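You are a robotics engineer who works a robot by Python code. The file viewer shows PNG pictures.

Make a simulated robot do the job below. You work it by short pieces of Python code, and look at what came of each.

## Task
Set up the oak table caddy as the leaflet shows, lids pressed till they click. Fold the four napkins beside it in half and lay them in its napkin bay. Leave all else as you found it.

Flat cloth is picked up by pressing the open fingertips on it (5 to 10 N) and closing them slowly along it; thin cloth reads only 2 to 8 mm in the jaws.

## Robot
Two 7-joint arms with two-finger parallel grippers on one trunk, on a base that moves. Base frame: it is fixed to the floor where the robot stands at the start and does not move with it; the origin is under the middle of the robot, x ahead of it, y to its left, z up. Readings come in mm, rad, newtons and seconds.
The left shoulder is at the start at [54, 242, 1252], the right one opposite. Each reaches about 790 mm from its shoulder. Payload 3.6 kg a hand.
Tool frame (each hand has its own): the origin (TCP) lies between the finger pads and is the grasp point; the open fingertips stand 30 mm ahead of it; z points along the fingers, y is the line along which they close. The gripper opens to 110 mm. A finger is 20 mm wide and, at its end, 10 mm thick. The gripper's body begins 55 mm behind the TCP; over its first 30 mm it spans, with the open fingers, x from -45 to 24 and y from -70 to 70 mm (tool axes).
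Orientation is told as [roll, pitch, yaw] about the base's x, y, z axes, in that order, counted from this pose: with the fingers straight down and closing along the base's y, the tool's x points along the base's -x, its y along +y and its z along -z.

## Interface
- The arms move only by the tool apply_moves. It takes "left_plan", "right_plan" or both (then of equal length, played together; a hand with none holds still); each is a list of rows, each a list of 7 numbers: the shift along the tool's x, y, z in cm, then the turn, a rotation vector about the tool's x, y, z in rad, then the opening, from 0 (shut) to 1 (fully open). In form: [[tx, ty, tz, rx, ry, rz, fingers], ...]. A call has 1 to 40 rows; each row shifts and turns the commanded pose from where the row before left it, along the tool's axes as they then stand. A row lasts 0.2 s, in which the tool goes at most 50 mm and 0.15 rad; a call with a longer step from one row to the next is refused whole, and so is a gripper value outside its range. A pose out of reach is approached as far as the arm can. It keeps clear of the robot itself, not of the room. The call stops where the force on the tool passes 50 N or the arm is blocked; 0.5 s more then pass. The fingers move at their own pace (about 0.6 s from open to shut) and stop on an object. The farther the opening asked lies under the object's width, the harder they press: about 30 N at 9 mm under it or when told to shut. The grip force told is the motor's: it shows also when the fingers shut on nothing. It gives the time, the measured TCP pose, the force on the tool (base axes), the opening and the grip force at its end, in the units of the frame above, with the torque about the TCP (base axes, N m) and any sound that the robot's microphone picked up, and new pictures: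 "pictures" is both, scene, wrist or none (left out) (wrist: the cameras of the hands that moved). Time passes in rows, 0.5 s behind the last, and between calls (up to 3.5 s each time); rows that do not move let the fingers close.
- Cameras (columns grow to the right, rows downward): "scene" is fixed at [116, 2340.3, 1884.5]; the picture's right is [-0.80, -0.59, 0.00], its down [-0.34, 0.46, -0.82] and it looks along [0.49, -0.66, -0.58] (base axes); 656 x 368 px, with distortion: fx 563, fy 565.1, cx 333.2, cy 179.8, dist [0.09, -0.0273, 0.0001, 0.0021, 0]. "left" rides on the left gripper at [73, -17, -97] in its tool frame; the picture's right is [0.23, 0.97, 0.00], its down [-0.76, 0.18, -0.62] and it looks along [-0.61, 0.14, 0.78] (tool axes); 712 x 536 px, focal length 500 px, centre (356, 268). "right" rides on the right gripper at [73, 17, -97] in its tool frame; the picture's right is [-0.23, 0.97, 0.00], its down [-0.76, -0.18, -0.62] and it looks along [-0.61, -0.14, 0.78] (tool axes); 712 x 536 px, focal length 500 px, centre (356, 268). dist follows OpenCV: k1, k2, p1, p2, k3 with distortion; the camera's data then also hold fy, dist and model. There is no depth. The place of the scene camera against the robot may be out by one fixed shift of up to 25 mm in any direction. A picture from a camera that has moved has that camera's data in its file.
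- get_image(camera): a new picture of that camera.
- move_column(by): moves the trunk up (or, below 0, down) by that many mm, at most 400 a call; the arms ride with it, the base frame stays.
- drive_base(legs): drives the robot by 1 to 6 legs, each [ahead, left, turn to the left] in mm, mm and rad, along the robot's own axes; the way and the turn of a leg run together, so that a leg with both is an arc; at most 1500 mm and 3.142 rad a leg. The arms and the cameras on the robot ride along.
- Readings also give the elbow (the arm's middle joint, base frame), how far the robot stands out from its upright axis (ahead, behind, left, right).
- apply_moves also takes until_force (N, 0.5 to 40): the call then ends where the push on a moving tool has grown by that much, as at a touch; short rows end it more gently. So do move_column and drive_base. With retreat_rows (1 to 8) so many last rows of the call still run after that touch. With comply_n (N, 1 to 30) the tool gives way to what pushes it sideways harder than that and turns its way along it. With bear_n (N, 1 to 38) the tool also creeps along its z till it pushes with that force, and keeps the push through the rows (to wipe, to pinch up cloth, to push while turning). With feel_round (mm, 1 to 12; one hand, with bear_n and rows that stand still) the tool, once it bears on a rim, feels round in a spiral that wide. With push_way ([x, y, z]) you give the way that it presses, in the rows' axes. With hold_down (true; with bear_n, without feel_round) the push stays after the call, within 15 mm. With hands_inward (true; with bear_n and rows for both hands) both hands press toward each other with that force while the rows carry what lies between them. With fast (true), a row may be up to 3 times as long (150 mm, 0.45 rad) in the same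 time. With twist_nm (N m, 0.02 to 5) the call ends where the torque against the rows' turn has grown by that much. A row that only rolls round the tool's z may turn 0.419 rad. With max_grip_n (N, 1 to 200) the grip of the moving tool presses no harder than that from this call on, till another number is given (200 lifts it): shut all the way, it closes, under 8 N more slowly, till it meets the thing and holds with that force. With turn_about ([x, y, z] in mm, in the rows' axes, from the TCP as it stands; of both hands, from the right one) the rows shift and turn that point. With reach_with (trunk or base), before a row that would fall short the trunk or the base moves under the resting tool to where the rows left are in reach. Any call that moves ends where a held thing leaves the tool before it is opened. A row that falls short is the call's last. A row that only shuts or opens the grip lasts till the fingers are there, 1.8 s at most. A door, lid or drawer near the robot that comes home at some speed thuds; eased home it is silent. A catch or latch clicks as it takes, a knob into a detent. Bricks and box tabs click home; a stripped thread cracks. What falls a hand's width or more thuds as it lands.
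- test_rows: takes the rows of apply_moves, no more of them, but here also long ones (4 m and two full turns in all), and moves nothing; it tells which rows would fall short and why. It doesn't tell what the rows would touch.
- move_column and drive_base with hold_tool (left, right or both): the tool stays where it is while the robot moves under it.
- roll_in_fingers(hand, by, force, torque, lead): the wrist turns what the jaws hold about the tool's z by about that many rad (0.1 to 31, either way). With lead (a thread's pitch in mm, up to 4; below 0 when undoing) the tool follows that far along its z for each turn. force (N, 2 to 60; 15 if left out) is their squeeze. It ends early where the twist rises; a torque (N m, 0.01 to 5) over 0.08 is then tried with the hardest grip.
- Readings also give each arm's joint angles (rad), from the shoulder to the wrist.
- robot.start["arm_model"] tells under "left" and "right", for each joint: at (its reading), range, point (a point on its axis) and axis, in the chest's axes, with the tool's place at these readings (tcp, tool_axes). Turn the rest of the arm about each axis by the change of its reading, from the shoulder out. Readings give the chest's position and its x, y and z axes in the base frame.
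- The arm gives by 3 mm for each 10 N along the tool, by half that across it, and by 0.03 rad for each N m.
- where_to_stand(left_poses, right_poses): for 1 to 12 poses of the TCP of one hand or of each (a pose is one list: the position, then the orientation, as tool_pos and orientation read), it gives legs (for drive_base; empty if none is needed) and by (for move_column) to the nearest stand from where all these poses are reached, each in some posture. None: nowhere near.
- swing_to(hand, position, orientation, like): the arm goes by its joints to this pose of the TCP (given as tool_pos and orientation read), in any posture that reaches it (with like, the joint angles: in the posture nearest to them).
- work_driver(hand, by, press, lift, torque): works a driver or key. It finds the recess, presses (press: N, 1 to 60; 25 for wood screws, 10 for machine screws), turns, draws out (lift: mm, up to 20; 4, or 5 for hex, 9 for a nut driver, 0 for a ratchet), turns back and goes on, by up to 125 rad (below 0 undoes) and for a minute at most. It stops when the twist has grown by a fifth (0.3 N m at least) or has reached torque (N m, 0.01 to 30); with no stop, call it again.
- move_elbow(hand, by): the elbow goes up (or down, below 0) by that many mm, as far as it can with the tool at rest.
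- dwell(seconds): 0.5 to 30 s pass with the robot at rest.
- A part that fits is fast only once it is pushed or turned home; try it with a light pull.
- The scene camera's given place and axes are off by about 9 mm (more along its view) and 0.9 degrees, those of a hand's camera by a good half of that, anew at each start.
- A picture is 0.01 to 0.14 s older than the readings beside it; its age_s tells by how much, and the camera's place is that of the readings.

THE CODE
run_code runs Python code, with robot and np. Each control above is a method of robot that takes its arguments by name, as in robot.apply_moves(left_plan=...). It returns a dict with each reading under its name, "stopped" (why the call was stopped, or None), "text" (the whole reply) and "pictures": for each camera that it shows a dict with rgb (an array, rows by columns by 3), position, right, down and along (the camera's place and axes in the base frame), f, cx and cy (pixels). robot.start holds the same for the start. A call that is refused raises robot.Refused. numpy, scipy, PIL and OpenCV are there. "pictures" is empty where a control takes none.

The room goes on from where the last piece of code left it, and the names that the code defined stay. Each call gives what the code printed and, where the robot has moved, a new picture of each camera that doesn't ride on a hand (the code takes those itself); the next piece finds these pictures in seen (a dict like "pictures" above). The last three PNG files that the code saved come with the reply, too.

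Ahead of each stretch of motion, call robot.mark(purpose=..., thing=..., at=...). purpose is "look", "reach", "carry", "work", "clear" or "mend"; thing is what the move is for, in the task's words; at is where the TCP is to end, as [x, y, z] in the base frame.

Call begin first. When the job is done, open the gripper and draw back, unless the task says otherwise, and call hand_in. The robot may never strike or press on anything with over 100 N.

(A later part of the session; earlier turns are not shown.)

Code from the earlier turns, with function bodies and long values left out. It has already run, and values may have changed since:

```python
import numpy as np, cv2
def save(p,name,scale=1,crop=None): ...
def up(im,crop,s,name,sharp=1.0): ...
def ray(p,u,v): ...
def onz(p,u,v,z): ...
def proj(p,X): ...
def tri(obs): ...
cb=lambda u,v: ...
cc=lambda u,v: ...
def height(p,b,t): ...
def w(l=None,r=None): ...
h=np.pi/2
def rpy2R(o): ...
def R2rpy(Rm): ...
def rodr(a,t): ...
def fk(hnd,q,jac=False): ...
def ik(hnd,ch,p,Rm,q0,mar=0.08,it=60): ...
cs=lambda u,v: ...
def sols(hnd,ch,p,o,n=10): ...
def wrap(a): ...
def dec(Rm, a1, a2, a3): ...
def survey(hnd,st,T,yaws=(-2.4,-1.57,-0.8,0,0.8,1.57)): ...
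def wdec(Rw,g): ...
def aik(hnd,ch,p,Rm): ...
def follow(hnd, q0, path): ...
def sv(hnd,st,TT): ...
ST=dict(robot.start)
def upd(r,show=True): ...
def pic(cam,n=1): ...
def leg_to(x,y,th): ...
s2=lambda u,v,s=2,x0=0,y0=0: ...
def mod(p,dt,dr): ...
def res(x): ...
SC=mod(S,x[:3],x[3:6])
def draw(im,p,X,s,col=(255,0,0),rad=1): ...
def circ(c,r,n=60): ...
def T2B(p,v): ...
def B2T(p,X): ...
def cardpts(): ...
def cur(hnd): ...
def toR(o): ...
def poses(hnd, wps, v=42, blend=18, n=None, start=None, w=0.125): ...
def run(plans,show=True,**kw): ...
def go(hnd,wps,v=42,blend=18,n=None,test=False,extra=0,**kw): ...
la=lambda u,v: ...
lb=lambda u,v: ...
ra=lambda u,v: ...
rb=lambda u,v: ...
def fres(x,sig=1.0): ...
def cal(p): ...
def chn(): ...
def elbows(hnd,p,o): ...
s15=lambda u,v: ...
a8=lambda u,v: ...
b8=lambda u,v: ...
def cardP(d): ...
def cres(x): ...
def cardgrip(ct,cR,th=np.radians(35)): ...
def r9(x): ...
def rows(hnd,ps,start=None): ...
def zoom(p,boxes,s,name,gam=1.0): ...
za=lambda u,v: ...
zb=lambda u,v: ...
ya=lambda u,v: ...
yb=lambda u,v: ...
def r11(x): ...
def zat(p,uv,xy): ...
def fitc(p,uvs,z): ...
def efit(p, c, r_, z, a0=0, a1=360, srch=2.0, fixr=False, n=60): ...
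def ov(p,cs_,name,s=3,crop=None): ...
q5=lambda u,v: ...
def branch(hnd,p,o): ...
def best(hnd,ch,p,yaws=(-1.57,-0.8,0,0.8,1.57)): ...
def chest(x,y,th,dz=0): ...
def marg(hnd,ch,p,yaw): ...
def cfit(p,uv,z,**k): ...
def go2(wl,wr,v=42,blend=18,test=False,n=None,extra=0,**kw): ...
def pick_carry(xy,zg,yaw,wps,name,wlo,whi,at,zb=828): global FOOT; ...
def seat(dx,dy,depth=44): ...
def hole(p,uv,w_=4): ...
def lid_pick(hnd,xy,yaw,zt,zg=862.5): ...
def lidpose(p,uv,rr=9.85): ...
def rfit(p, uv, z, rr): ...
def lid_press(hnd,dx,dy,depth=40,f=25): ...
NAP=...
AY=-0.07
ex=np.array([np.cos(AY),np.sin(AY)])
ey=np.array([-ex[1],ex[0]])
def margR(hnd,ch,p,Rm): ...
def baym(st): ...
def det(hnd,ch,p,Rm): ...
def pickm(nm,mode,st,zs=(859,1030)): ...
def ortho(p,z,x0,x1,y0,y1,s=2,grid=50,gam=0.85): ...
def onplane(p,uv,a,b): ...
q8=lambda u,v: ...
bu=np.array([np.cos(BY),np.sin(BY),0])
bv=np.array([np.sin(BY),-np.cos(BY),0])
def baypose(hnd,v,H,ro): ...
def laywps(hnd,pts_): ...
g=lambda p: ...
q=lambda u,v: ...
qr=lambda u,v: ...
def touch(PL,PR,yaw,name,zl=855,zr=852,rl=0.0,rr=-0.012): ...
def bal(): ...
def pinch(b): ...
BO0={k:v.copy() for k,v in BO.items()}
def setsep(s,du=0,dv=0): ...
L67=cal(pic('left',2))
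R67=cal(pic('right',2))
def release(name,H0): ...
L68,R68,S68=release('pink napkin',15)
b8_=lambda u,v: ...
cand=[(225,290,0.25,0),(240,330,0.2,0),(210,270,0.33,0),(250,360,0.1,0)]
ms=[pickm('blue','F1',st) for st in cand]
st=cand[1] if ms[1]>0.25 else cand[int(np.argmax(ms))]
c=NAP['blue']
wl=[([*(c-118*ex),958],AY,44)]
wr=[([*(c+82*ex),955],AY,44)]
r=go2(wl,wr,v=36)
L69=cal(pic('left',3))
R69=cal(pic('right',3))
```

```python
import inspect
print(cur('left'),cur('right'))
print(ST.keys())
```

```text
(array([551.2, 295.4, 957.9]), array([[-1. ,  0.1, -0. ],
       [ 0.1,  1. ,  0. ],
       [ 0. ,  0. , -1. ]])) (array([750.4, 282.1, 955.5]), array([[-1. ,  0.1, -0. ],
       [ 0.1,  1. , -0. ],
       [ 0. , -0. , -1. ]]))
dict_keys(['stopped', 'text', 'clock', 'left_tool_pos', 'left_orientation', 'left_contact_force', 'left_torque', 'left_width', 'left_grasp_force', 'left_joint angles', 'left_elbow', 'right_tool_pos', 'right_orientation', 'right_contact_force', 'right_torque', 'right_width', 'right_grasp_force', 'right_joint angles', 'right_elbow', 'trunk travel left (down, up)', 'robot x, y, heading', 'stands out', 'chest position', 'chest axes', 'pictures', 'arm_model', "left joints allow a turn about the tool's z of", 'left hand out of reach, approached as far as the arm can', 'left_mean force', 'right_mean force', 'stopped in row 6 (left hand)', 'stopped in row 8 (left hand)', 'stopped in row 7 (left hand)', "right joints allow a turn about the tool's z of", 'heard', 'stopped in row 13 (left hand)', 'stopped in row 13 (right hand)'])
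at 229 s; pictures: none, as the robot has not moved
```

```python
b=touch([574,298],[777,274],-0.08,'blue napkin')
print(cur('left')[0],cur('right')[0])
```

```text
t=230.3 rows=6 stopped=None
   left [574.5, 297.8, 854.4] [-0.001, -0.004, -0.075] F [0.3, 0.0, 0.0] T [0.0, 0.04, 0.0] w 44.2 g 0.0 q [0.9, -0.1, -1.4, 1.5, 1.4, -2.1, 1.9] el [467.0, 567.0, 1035.0]
   right [778.0, 273.9, 851.0] [-0.01, 0.0, -0.077] F [-0.2, 0.0, -0.5] T [-0.01, -0.03, 0.0] w 43.6 g 0.0 q [1.5, 0.4, -2.0, 1.3, -1.9, 1.2, -2.3] el [637.0, 68.0, 1187.0]
   > left joints allow a turn about the tool's z of: [4.887, -1.047]
   > right joints allow a turn about the tool's z of: [5.76, -0.698]
t=231.9 rows=7 stopped=None
   left [573.8, 297.2, 851.3] [-0.001, -0.005, -0.075] F [1.4, 0.1, 5.9] T [0.1, 0.04, -0.01] w 44.2 g 0.1 q [0.9, -0.1, -1.4, 1.5, 1.4, -2.1, 1.9] el [466.0, 567.0, 1034.0]
   right [777.9, 273.9, 848.6] [-0.008, -0.003, -0.077] F [-1.5, -0.5, 7.8] T [-0.11, 0.0, 0.0] w 43.6 g 0.2 q [1.5, 0.4, -2.0, 1.2, -1.9, 1.2, -2.3] el [637.0, 69.0, 1185.0]
   > left joints allow a turn about the tool's z of: [4.887, -1.222]
   > right joints allow a turn about the tool's z of: [5.76, -0.698]
push, offset along tool y {'left': (5.9, 15.7), 'right': (7.8, -12.2)}
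[573.8 297.2 851.3] [777.9 273.9 848.6]
at 232 s; pictures: scene
```

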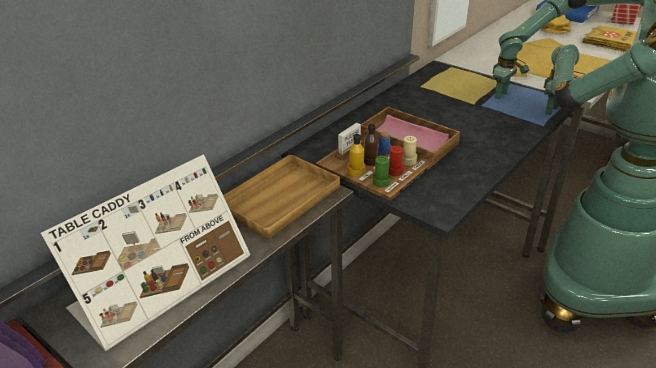

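```python
r=pinch(b)
a=cal(pic('left',2));b_=cal(pic('right',2));save(np.hstack([a['rgb'],b_['rgb']]),'l.png',1.2)
pl_=cur('left')[0].copy();pr_=cur('right')[0].copy();print(pl_,pr_,np.linalg.norm((pl_-pr_)[:2]))
```

```text
t=241.1 rows=13 stopped=None
   left [573.6, 297.3, 851.2] [-0.005, -0.007, -0.079] F [1.6, -0.3, 7.9] T [0.03, -0.01, 0.0] w 8.2 g 14.4 q [0.9, -0.1, -1.4, 1.5, 1.4, -2.0, 1.9] el [465.0, 567.0, 1034.0]
   right [778.0, 275.0, 848.6] [-0.007, -0.002, -0.079] F [-1.3, 1.2, 9.4] T [0.0, -0.03, 0.0] w 8.2 g 17.6 q [1.5, 0.4, -2.0, 1.2, -1.9, 1.2, -2.3] el [637.0, 70.0, 1184.0]
   > left joints allow a turn about the tool's z of: [4.887, -1.222]
   > right joints allow a turn about the tool's z of: [5.76, -0.698]
[573.6 297.3 851.2] [778.  275.  848.6] 205.61286438353022
at 241 s; pictures: scene, l.png
```

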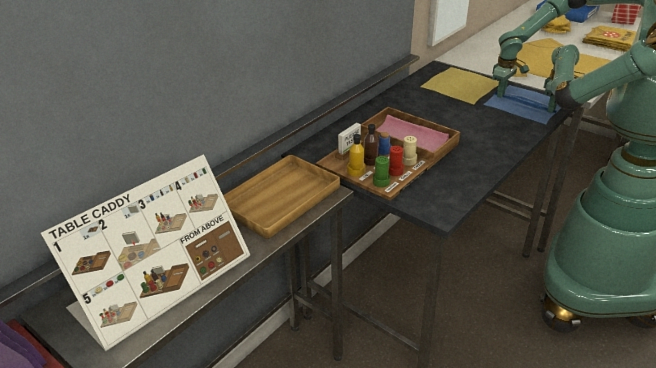

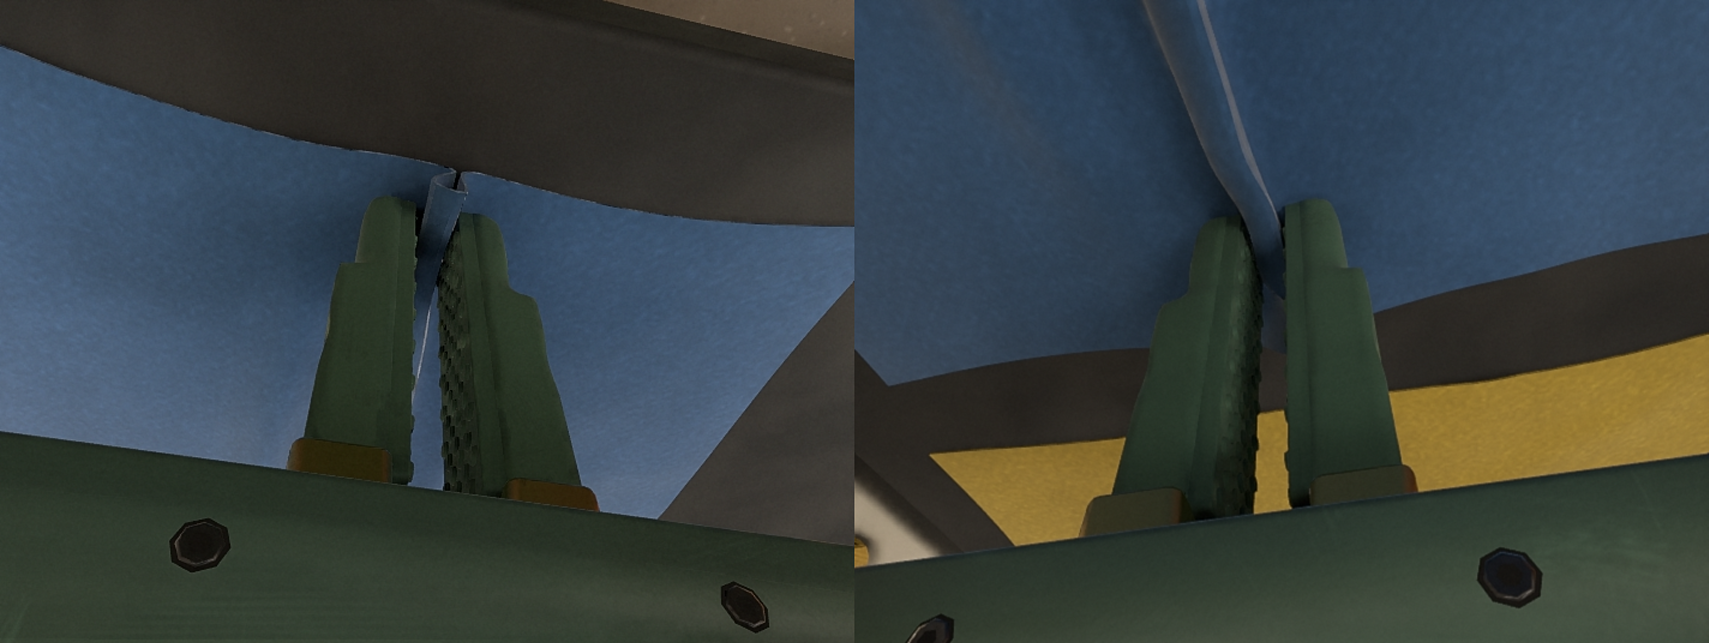

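```python
robot.mark(purpose='carry',thing='blue napkin',at=[1003,740,885])
r=go2([(pl_+[0,0,190],-0.08)],[(pr_+[0,0,190],-0.08)],v=24)
a=cal(pic('left',2));b_=cal(pic('right',2));save(np.hstack([a['rgb'],b_['rgb']]),'l.png',1.2)
s=cal(pic('scene',6));up(s['rgb'],(440,10,600,150),7,'b.png',0.5)
```

```text
t=243.6 rows=10 stopped=None
   left [575.8, 297.0, 1038.0] [0.002, 0.002, -0.077] F [0.2, 0.0, 0.0] T [0.0, 0.02, 0.01] w 2.0 g 30.5 q [1.3, -0.1, -1.4, 1.7, 2.1, -2.4, 2.3] el [541.0, 575.0, 1158.0]
   right [778.3, 275.0, 1035.5] [-0.007, 0.002, -0.082] F [-0.1, 0.2, -0.9] T [-0.03, -0.01, 0.0] w 8.2 g 17.4 q [1.9, 0.5, -2.0, 1.5, -1.8, 1.6, -2.4] el [635.0, 35.0, 1299.0]
   > left joints allow a turn about the tool's z of: [5.585, -1.571]
   > right joints allow a turn about the tool's z of: [5.76, -0.524]
at 244 s; pictures: scene, l.png, b.png
```

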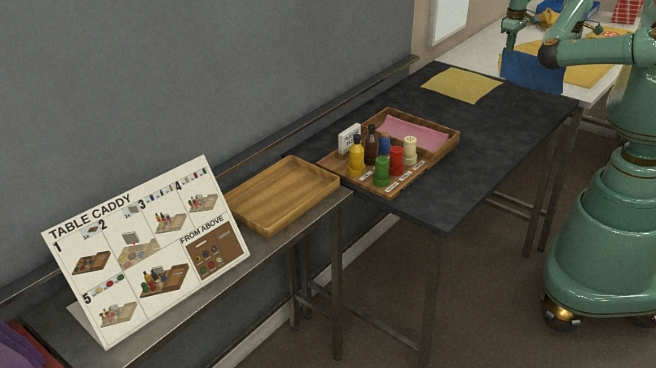

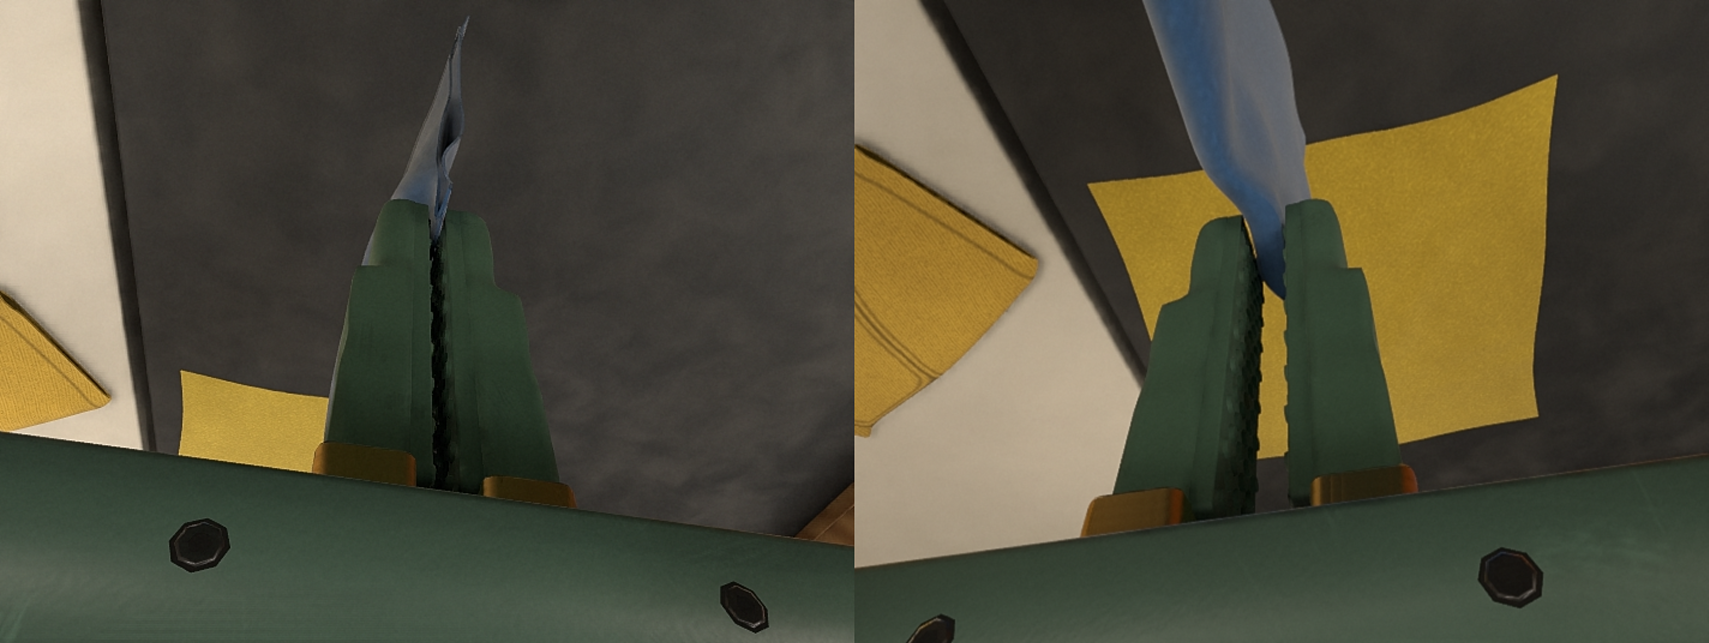

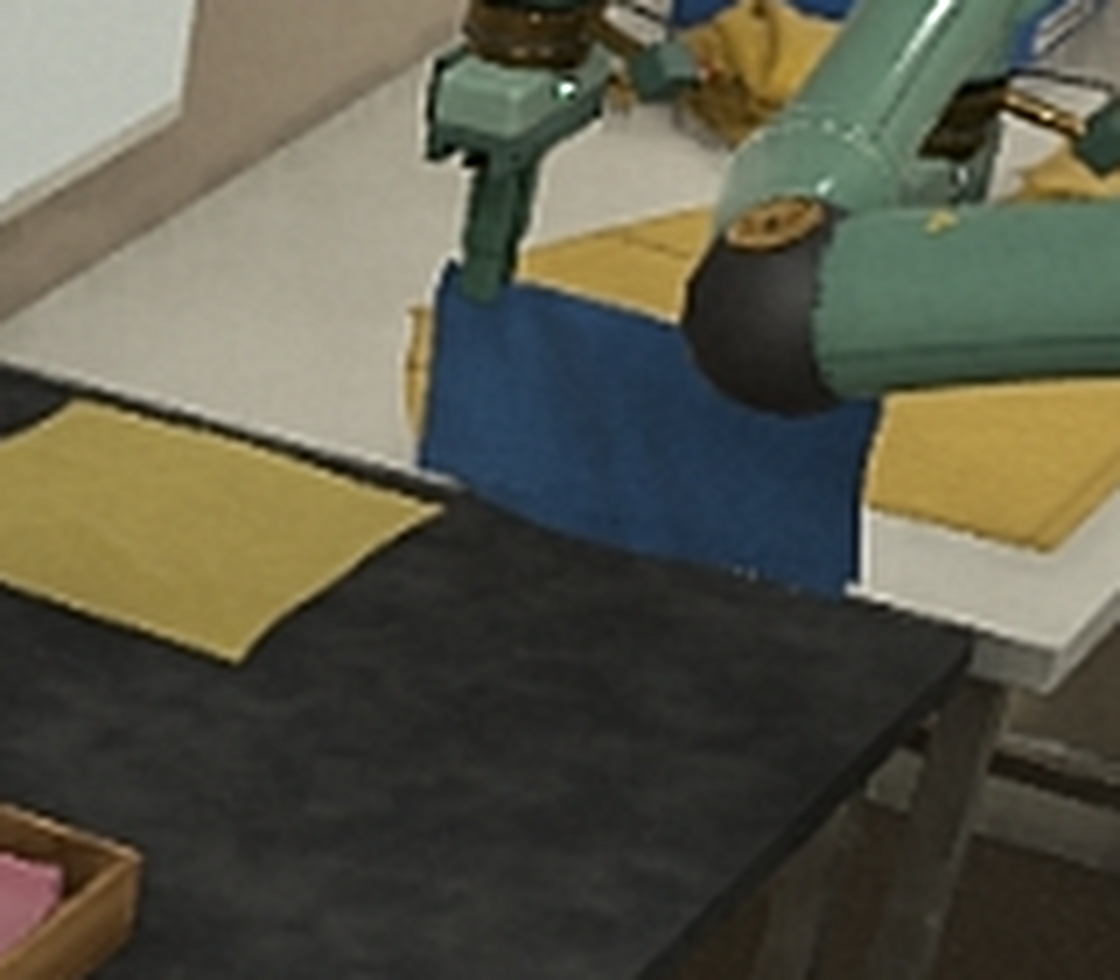

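```python
YPIC=b_
L_=leg_to(423,653,0.452);print(L_)
r=robot.drive_base(legs=[L_]);upd(r,True)
print(ST['robot x, y, heading'],cur('left')[0],cur('right')[0],np.linalg.norm((cur('left')[0]-cur('right')[0])[:2]))
a=cal(pic('left',2));b_=cal(pic('right',2));save(np.hstack([a['rgb'],b_['rgb']]),'l.png',1.2)
s=cal(pic('scene',6));up(s['rgb'],(350,40,520,180),7,'b.png',0.5)
```

```text
[276.93310298787003, 243.9972716423362, 0.268]
t=249.0 stopped=None
   left_tool_pos: [759.3, 705.1, 1037.8]
   left_orientation: [0.004, 0.002, 0.188]
   left_contact_force: [0.2, 0.2, -0.1]
   left_torque: [-0.02, 0.02, -0.03]
   left_width: 2.0
   left_grasp_force: 30.0
   left_joint angles: [1.325, -0.11, -1.363, 1.71, 2.135, -2.349, 2.349]
   right_tool_pos: [960.7, 737.2, 1034.8]
   right_orientation: [-0.007, 0.002, 0.185]
   right_contact_force: [-0.1, 0.4, -0.3]
   right_torque: [-0.07, 0.0, 0.0]
   right_width: 8.2
   right_grasp_force: 16.7
   right_joint angles: [1.859, 0.504, -1.958, 1.518, -1.834, 1.548, -2.372]
   robot x, y, heading: [424.2, 652.1, 0.461]
   chest position: [453.3, 666.7, 1255.8]
[424.2, 652.1, 0.461] [ 759.3  705.1 1037.8] [ 960.7  737.2 1034.8] 203.94207510957625
at 250 s; pictures: scene, l.png, b.png
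```

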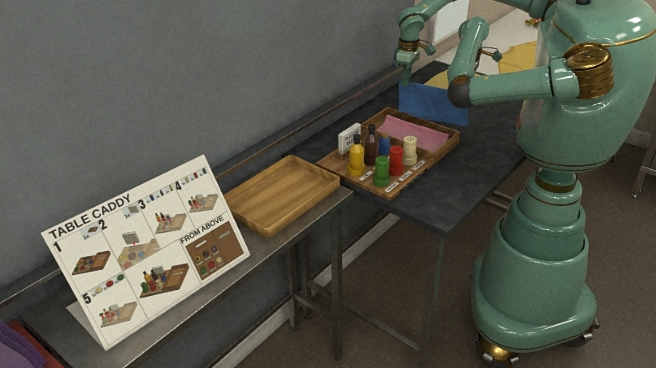

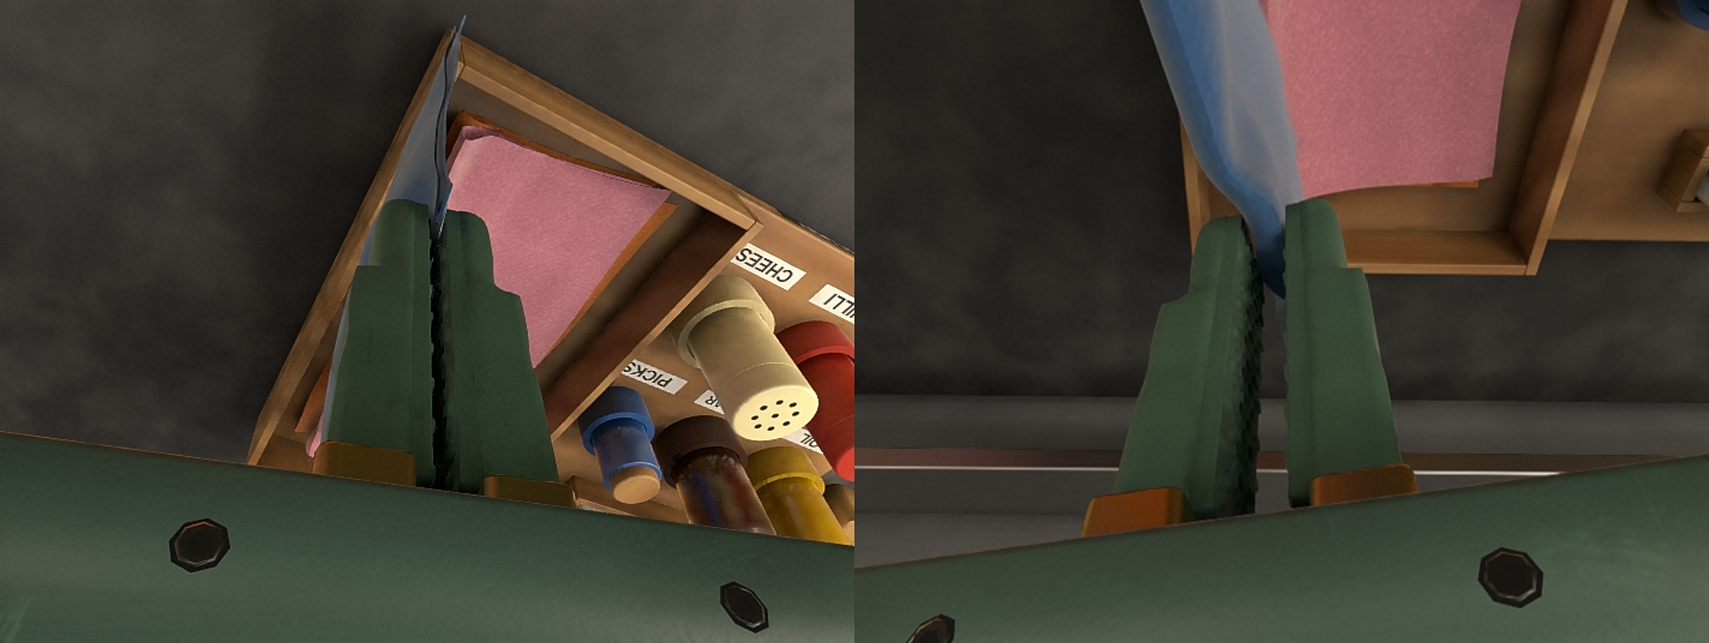

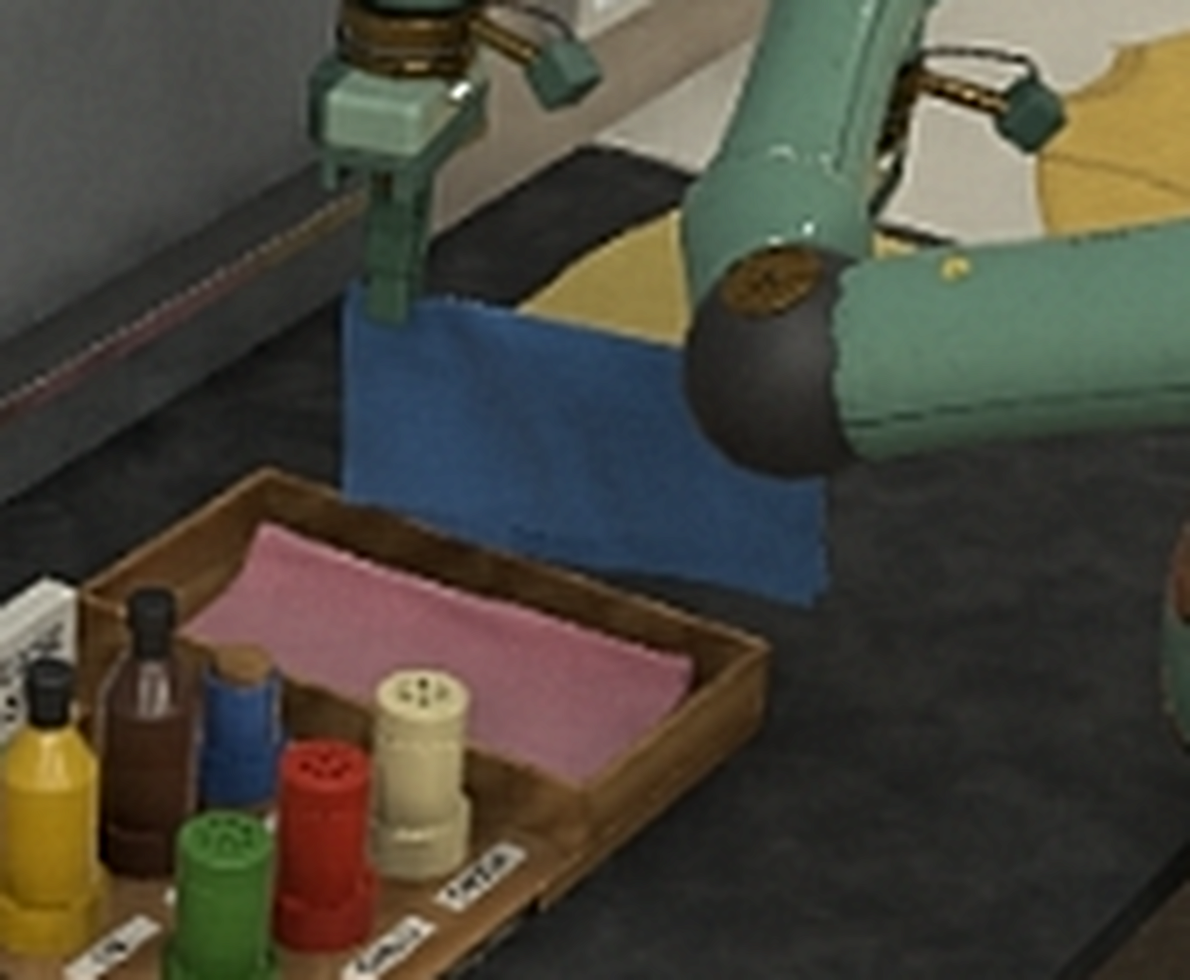

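```python
oa=ortho(a,881,720,1100,660,920,s=2);ob=ortho(b_,878,720,1100,660,920,s=2)
print(type(oa))
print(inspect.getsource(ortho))
print(BO0,bu,bv)
```

```text
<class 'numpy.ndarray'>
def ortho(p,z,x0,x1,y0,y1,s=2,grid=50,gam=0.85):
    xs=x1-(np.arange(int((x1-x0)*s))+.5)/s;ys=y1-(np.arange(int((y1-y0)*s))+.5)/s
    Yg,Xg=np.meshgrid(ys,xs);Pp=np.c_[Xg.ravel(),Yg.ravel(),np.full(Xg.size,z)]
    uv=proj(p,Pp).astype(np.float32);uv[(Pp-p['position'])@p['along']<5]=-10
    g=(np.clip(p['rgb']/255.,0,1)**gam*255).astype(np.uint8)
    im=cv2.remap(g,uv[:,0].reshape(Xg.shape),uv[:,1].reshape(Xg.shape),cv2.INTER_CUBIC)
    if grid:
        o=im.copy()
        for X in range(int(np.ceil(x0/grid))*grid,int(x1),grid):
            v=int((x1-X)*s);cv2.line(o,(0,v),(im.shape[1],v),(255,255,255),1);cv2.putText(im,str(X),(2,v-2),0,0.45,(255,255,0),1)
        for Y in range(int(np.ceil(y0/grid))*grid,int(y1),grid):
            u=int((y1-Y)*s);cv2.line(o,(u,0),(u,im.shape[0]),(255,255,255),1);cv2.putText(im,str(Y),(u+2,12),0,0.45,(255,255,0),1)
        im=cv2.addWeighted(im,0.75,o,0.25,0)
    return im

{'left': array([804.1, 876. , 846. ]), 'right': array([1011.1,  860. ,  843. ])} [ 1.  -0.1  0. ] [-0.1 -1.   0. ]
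at 250 s; pictures: none, as the robot has not moved
```

```python
def drawbay(p,hnd,z):
    im=ortho(p,z,720,1100,660,920,s=2)
    for k in('left','right'):
        for v in(0,161):
            P=BO0[k]+bv*v;cv2.circle(im,(int((920-P[1])*2),int((1100-P[0])*2)),4,(0,255,0),-1)
    return im
from PIL import Image
Image.fromarray(np.hstack([drawbay(a,'left',881),drawbay(b_,'right',878)])).save('o.png')
```

```text
at 250 s; pictures: o.png
```

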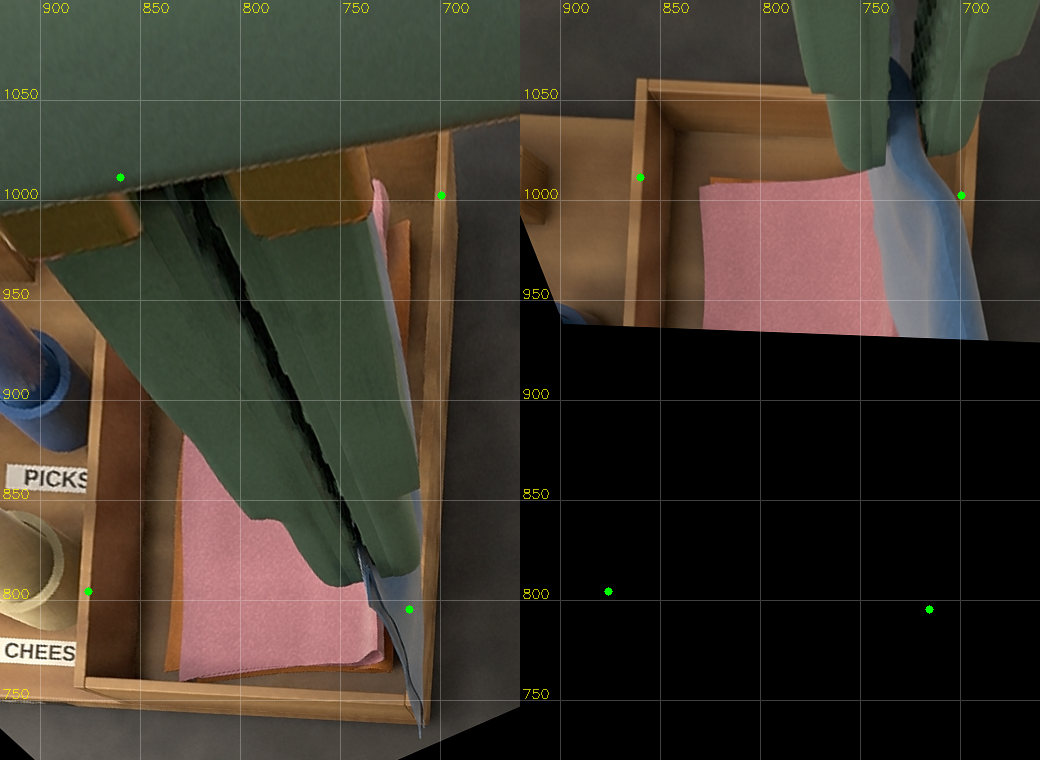

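```python
setsep(205.5,du=2)
PRE=[(45,167,0),(10,136,0)]
r=go2(laywps('left',PRE),laywps('right',PRE),v=24,blend=12,extra=1)
a=cal(pic('left',2));b_=cal(pic('right',2));save(np.hstack([a['rgb'],b_['rgb']]),'l.png',1.2)
s=cal(pic('scene',6));up(s['rgb'],(350,50,490,180),8,'b.png',0.5)
```

```text
t=253.2 rows=11 stopped=None
   left [805.8, 866.6, 1003.7] [0.002, -0.005, -0.051] F [0.2, 0.0, -0.2] T [0.0, 0.01, 0.02] w 2.0 g 30.3 q [1.2, 0.2, -1.1, 1.7, 2.0, -2.4, 1.7] el [596.0, 1052.0, 1116.0]
   right [1011.2, 850.0, 1000.4] [-0.004, -0.005, -0.056] F [-0.5, 0.1, -0.2] T [-0.01, -0.07, 0.0] w 8.2 g 16.1 q [1.7, 0.0, -1.9, 0.6, -1.8, 1.6, -2.5] el [847.0, 617.0, 1245.0]
   > left joints allow a turn about the tool's z of: [4.887, -1.571]
   > right joints allow a turn about the tool's z of: [5.585, -0.349]
at 254 s; pictures: scene, l.png, b.png
```

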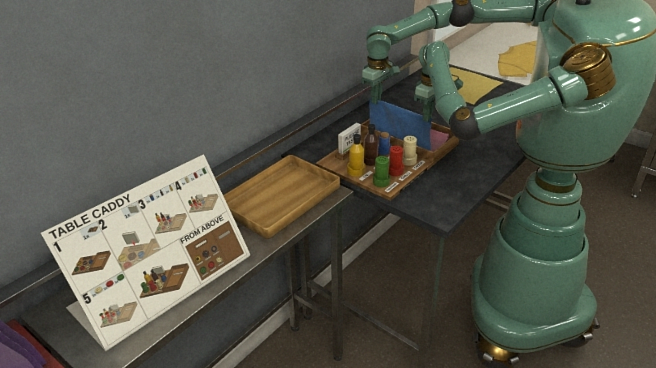

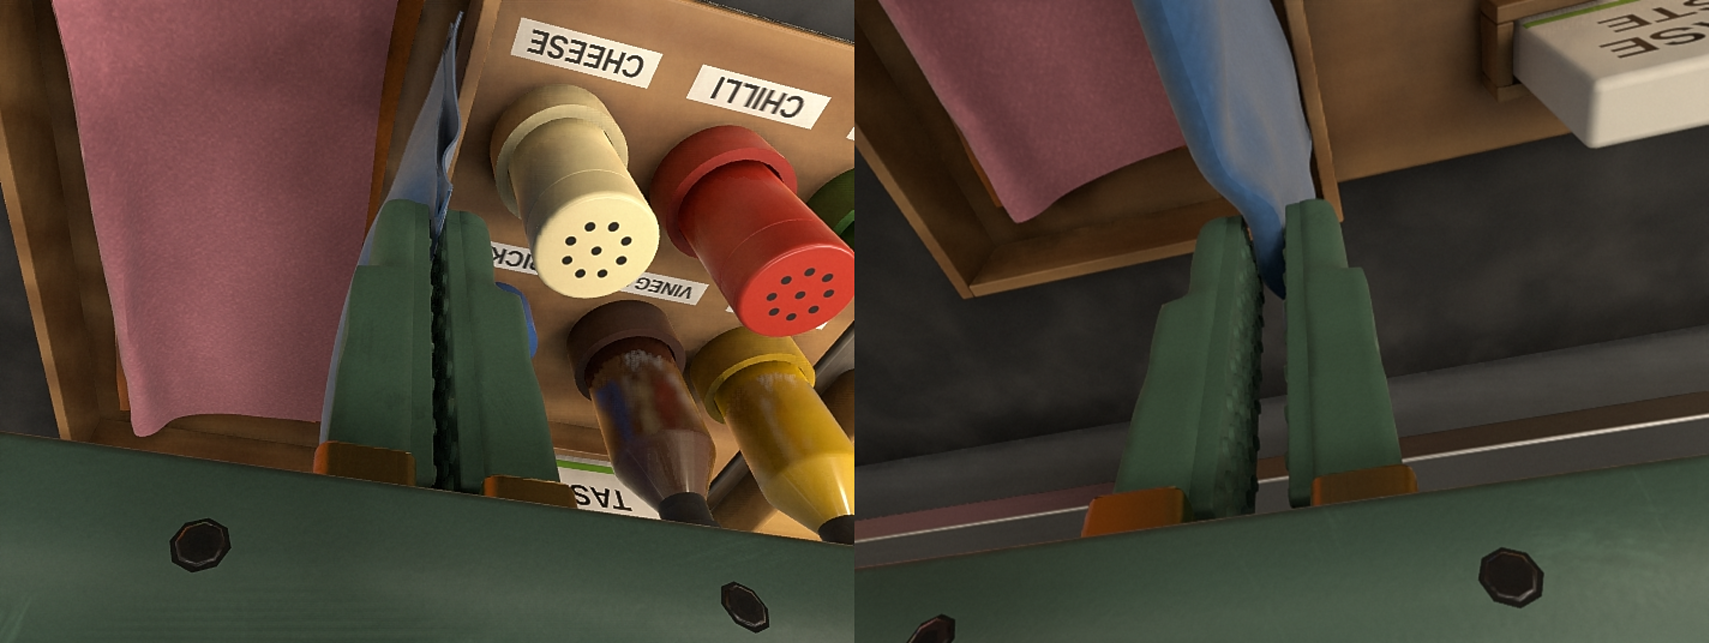

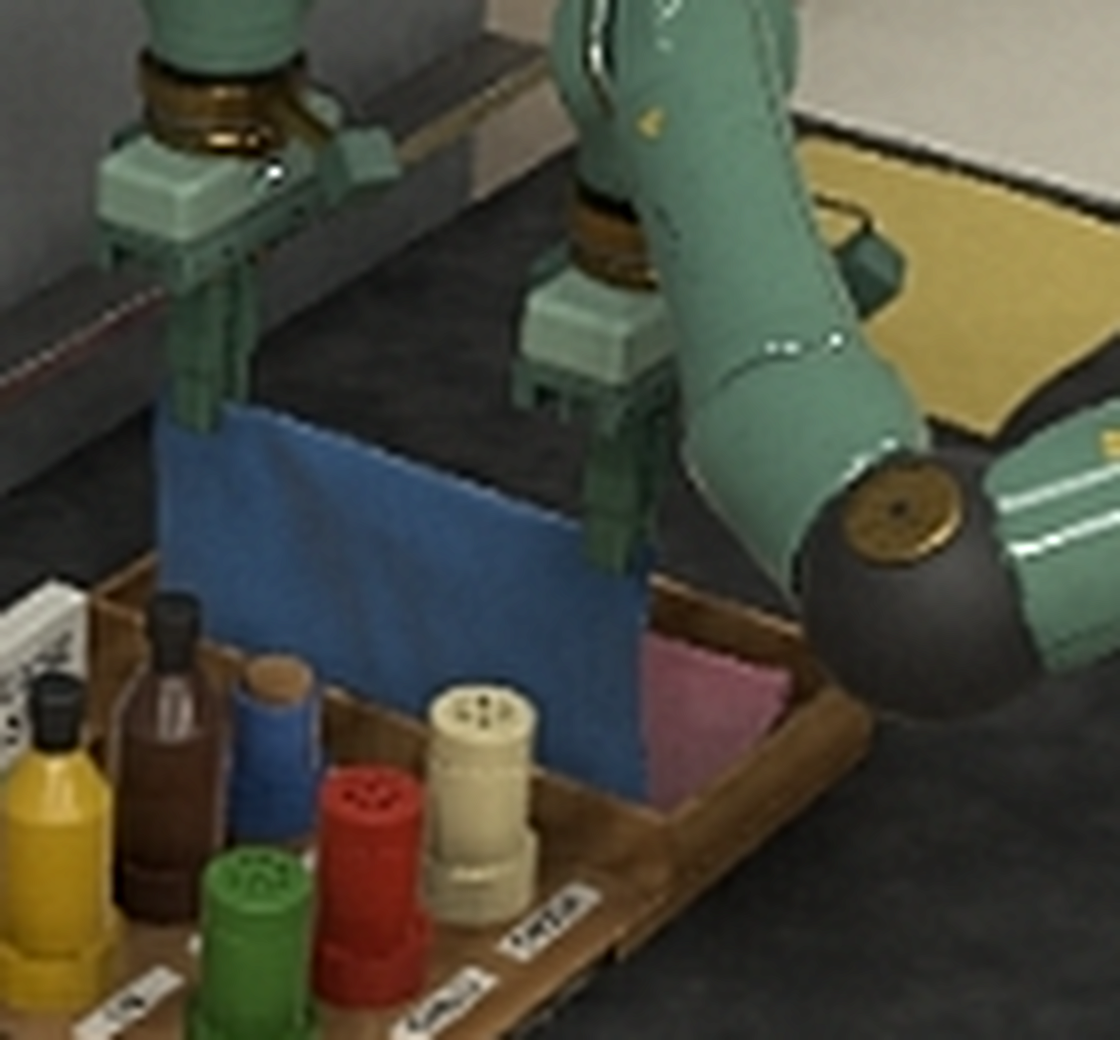

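```python
LAYP=[(21,122,0),(41,99,.04),(69,70,.1),(101,37,.17),(126,18,.22)]
r=go2(laywps('left',LAYP),laywps('right',LAYP),v=10,blend=4,extra=1)
a=cal(pic('left',2));b_=cal(pic('right',2));save(np.hstack([a['rgb'],b_['rgb']]),'l.png',1.2)
s=cal(pic('scene',6));up(s['rgb'],(350,70,490,180),8,'b.png',0.5)
```

```text
t=258.4 rows=21 stopped=None
   left [799.7, 744.3, 885.7] [0.22, 0.004, -0.059] F [0.0, 0.3, -0.6] T [-0.04, 0.0, 0.01] w 2.0 g 29.8 q [1.0, -0.2, -1.4, 1.3, 1.5, -2.3, 1.7] el [610.0, 923.0, 1063.0]
   right [1004.9, 729.8, 882.3] [0.223, 0.007, -0.052] F [-0.4, 0.2, 0.0] T [-0.02, -0.04, -0.01] w 8.2 g 16.8 q [1.5, 0.6, -1.9, 1.3, -1.8, 1.1, -2.2] el [883.0, 454.0, 1189.0]
   > left joints allow a turn about the tool's z of: [4.712, -1.222]
   > right joints allow a turn about the tool's z of: [5.585, -0.698]
at 258 s; pictures: scene, l.png, b.png
```

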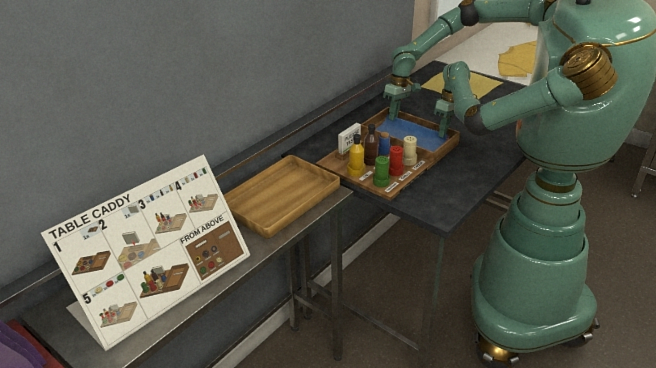

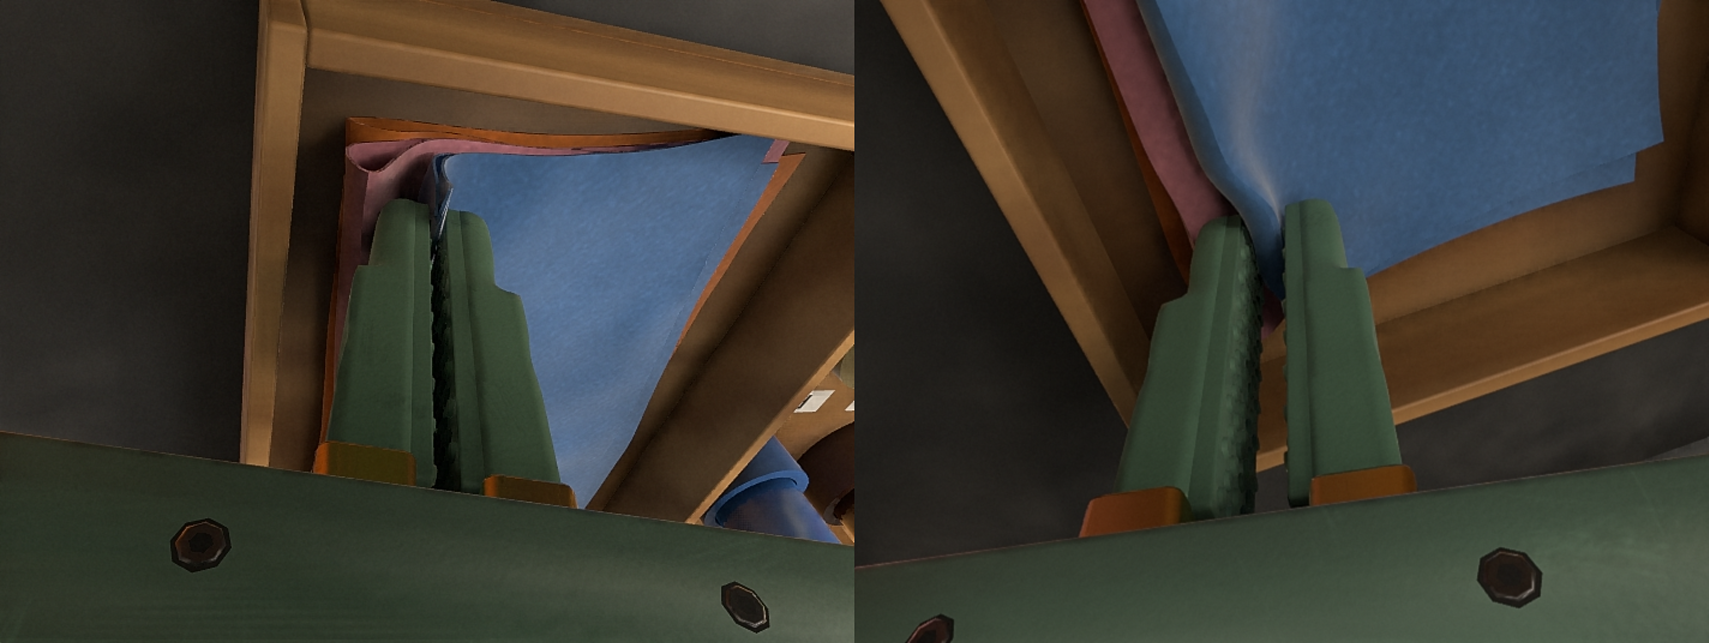

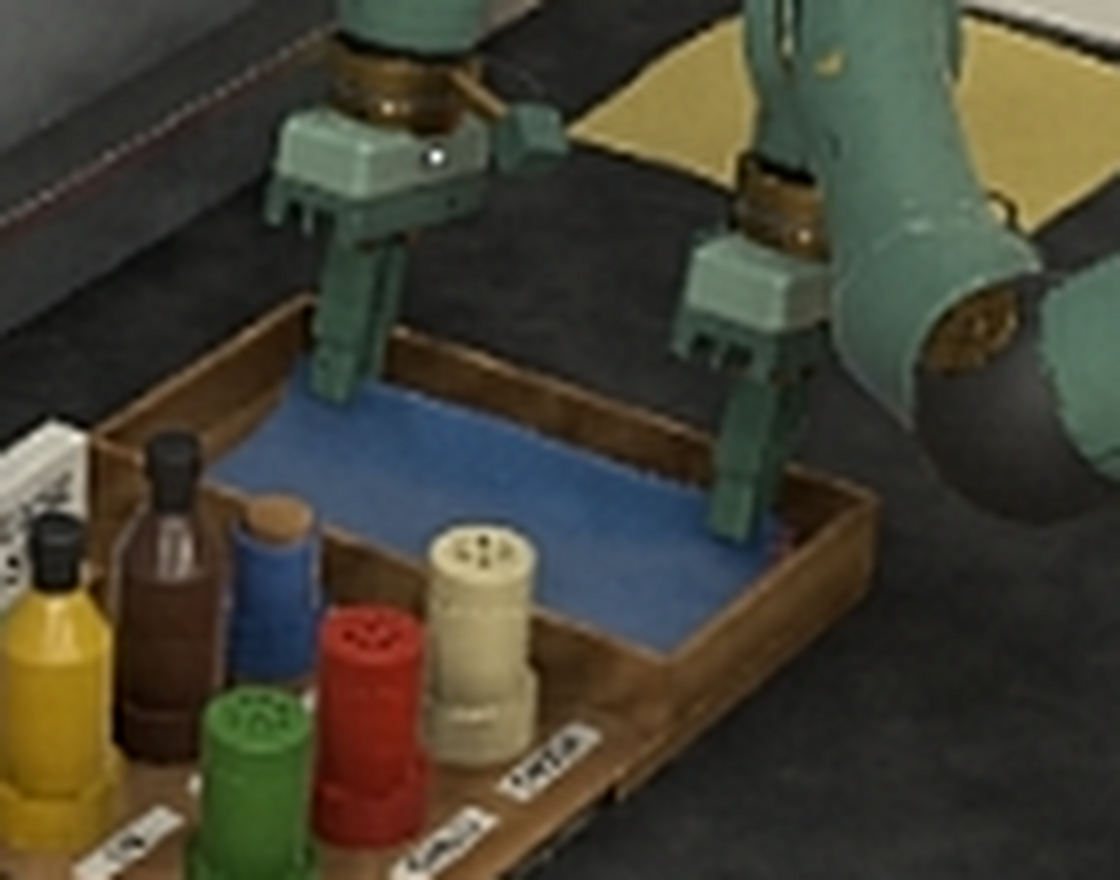

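```python
a,b_,s=release('blue napkin',18)
```

```text
t=261.0 rows=8 stopped=None
   left [799.9, 740.8, 973.2] [0.047, 0.002, -0.054] F [0.3, -0.1, -0.4] T [0.01, 0.03, 0.0] w 20.1 g 0.0 q [1.1, -0.1, -1.3, 1.5, 1.9, -2.4, 1.9] el [632.0, 961.0, 1106.0]
   right [1004.0, 723.9, 969.8] [0.051, -0.005, -0.059] F [-0.3, 0.1, -0.3] T [0.0, -0.05, 0.0] w 20.1 g 0.1 q [1.7, 0.5, -1.9, 1.4, -1.9, 1.4, -2.2] el [890.0, 464.0, 1253.0]
   > left joints allow a turn about the tool's z of: [5.061, -1.222]
   > right joints allow a turn about the tool's z of: [5.585, -0.698]
at 261 s; pictures: scene, l.png, b.png
```

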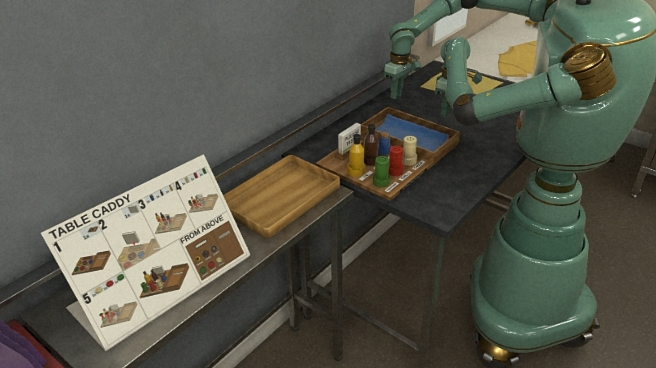

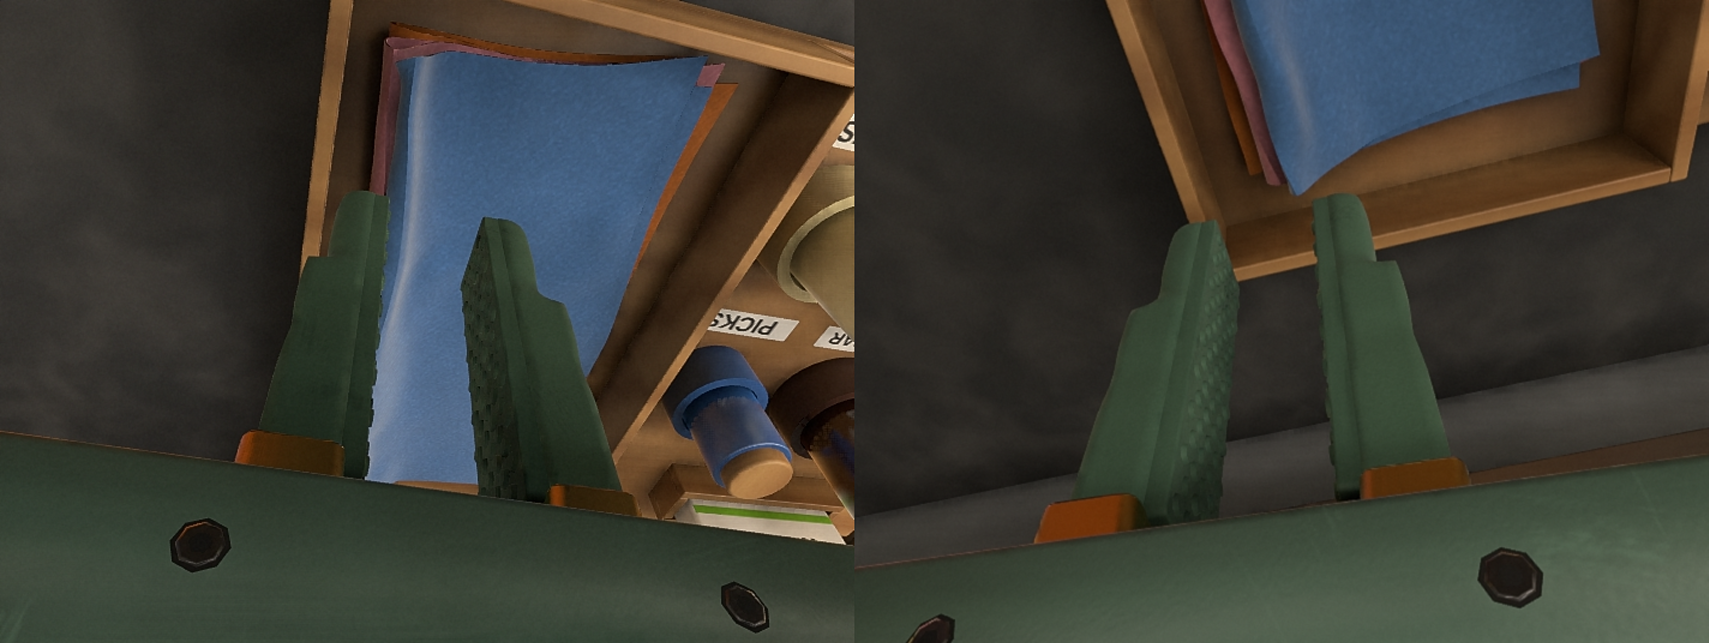

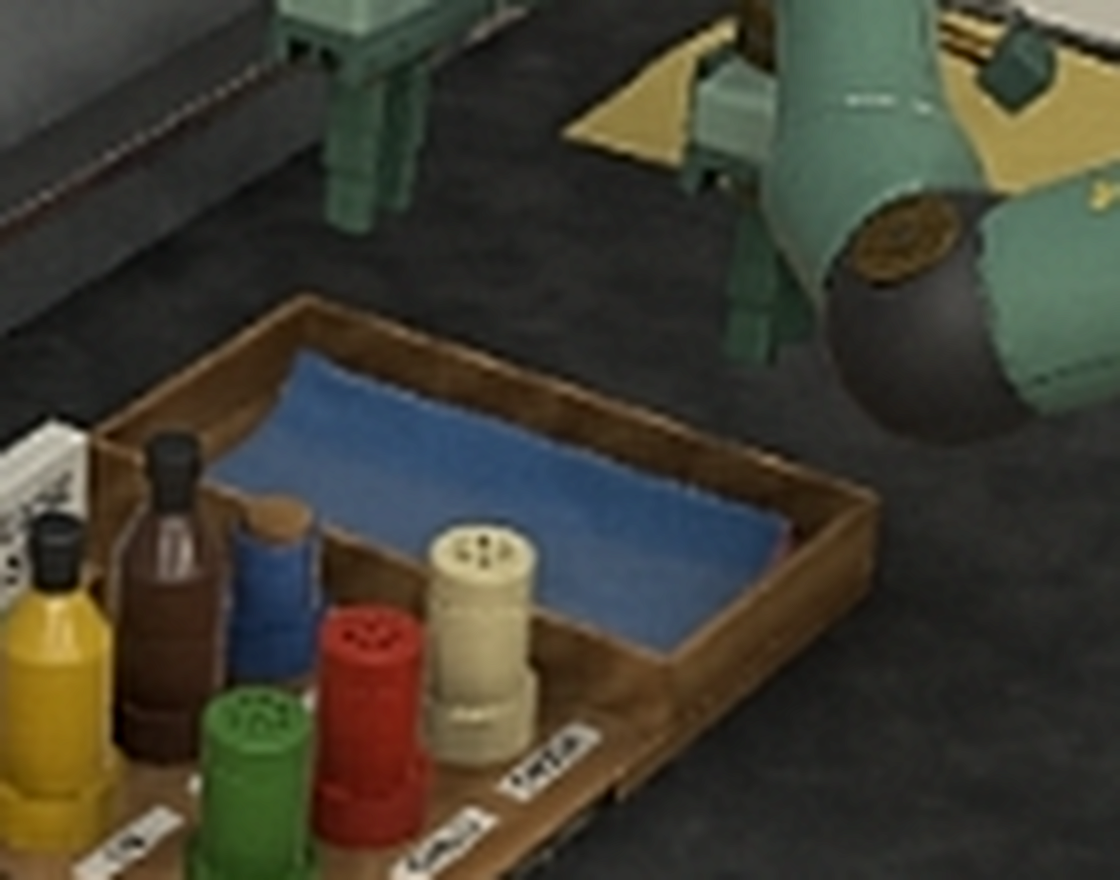

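```python
print(ST['stands out'],ST['robot x, y, heading'])
Image.fromarray(np.hstack([ortho(YPIC,826.5,760,1130,90,460,s=2),ortho(s,828,760,1130,90,460,s=2)])).save('o.png')
for st in [(425,475,-0.3,0),(420,470,-0.3,0),(415,460,-0.3,0),(415,450,-0.2,0),(410,450,-0.3,0),(415,470,-0.15,0),(415,470,-0.45,0),(400,440,-0.3,0)]:
    print(st,pickm('yellow','F3',st))
c=NAP['yellow'];print(c,ex,ey)
PLy=c+100*ey;PRy=c-100*ey
print(robot.where_to_stand(left_poses=[[*map(float,PLy),z,0,0,AY-h] for z in(852,1040)],right_poses=[[*map(float,PRy),z,0,0,AY-h] for z in(850,1040)])['text'])
Image.fromarray(ortho(s,828,350,750,50,1200,s=1.2)).save('t.png')
```

```text
[600.0, 290.0, 300.0, 450.0] [424.1, 651.9, 0.461]
(425, 475, -0.3, 0) 0.2616930155481168
(420, 470, -0.3, 0) 0.21993061349907295
(415, 460, -0.3, 0) 0.1814724602714398
(415, 450, -0.2, 0) 0.2926674271133731
(410, 450, -0.3, 0) 0.14113292961905813
(415, 470, -0.15, 0) 0.07030022445126974
(415, 470, -0.45, 0) -1
(400, 440, -0.3, 0) 0.05202610309140368
[946. 270.] [ 1.  -0.1] [0.1 1. ]
legs: [[-75.0, -150.0, 0.0], [0.0, 0.0, -0.524]]
by: -100.0
at 261 s; pictures: scene, o.png, t.png
```

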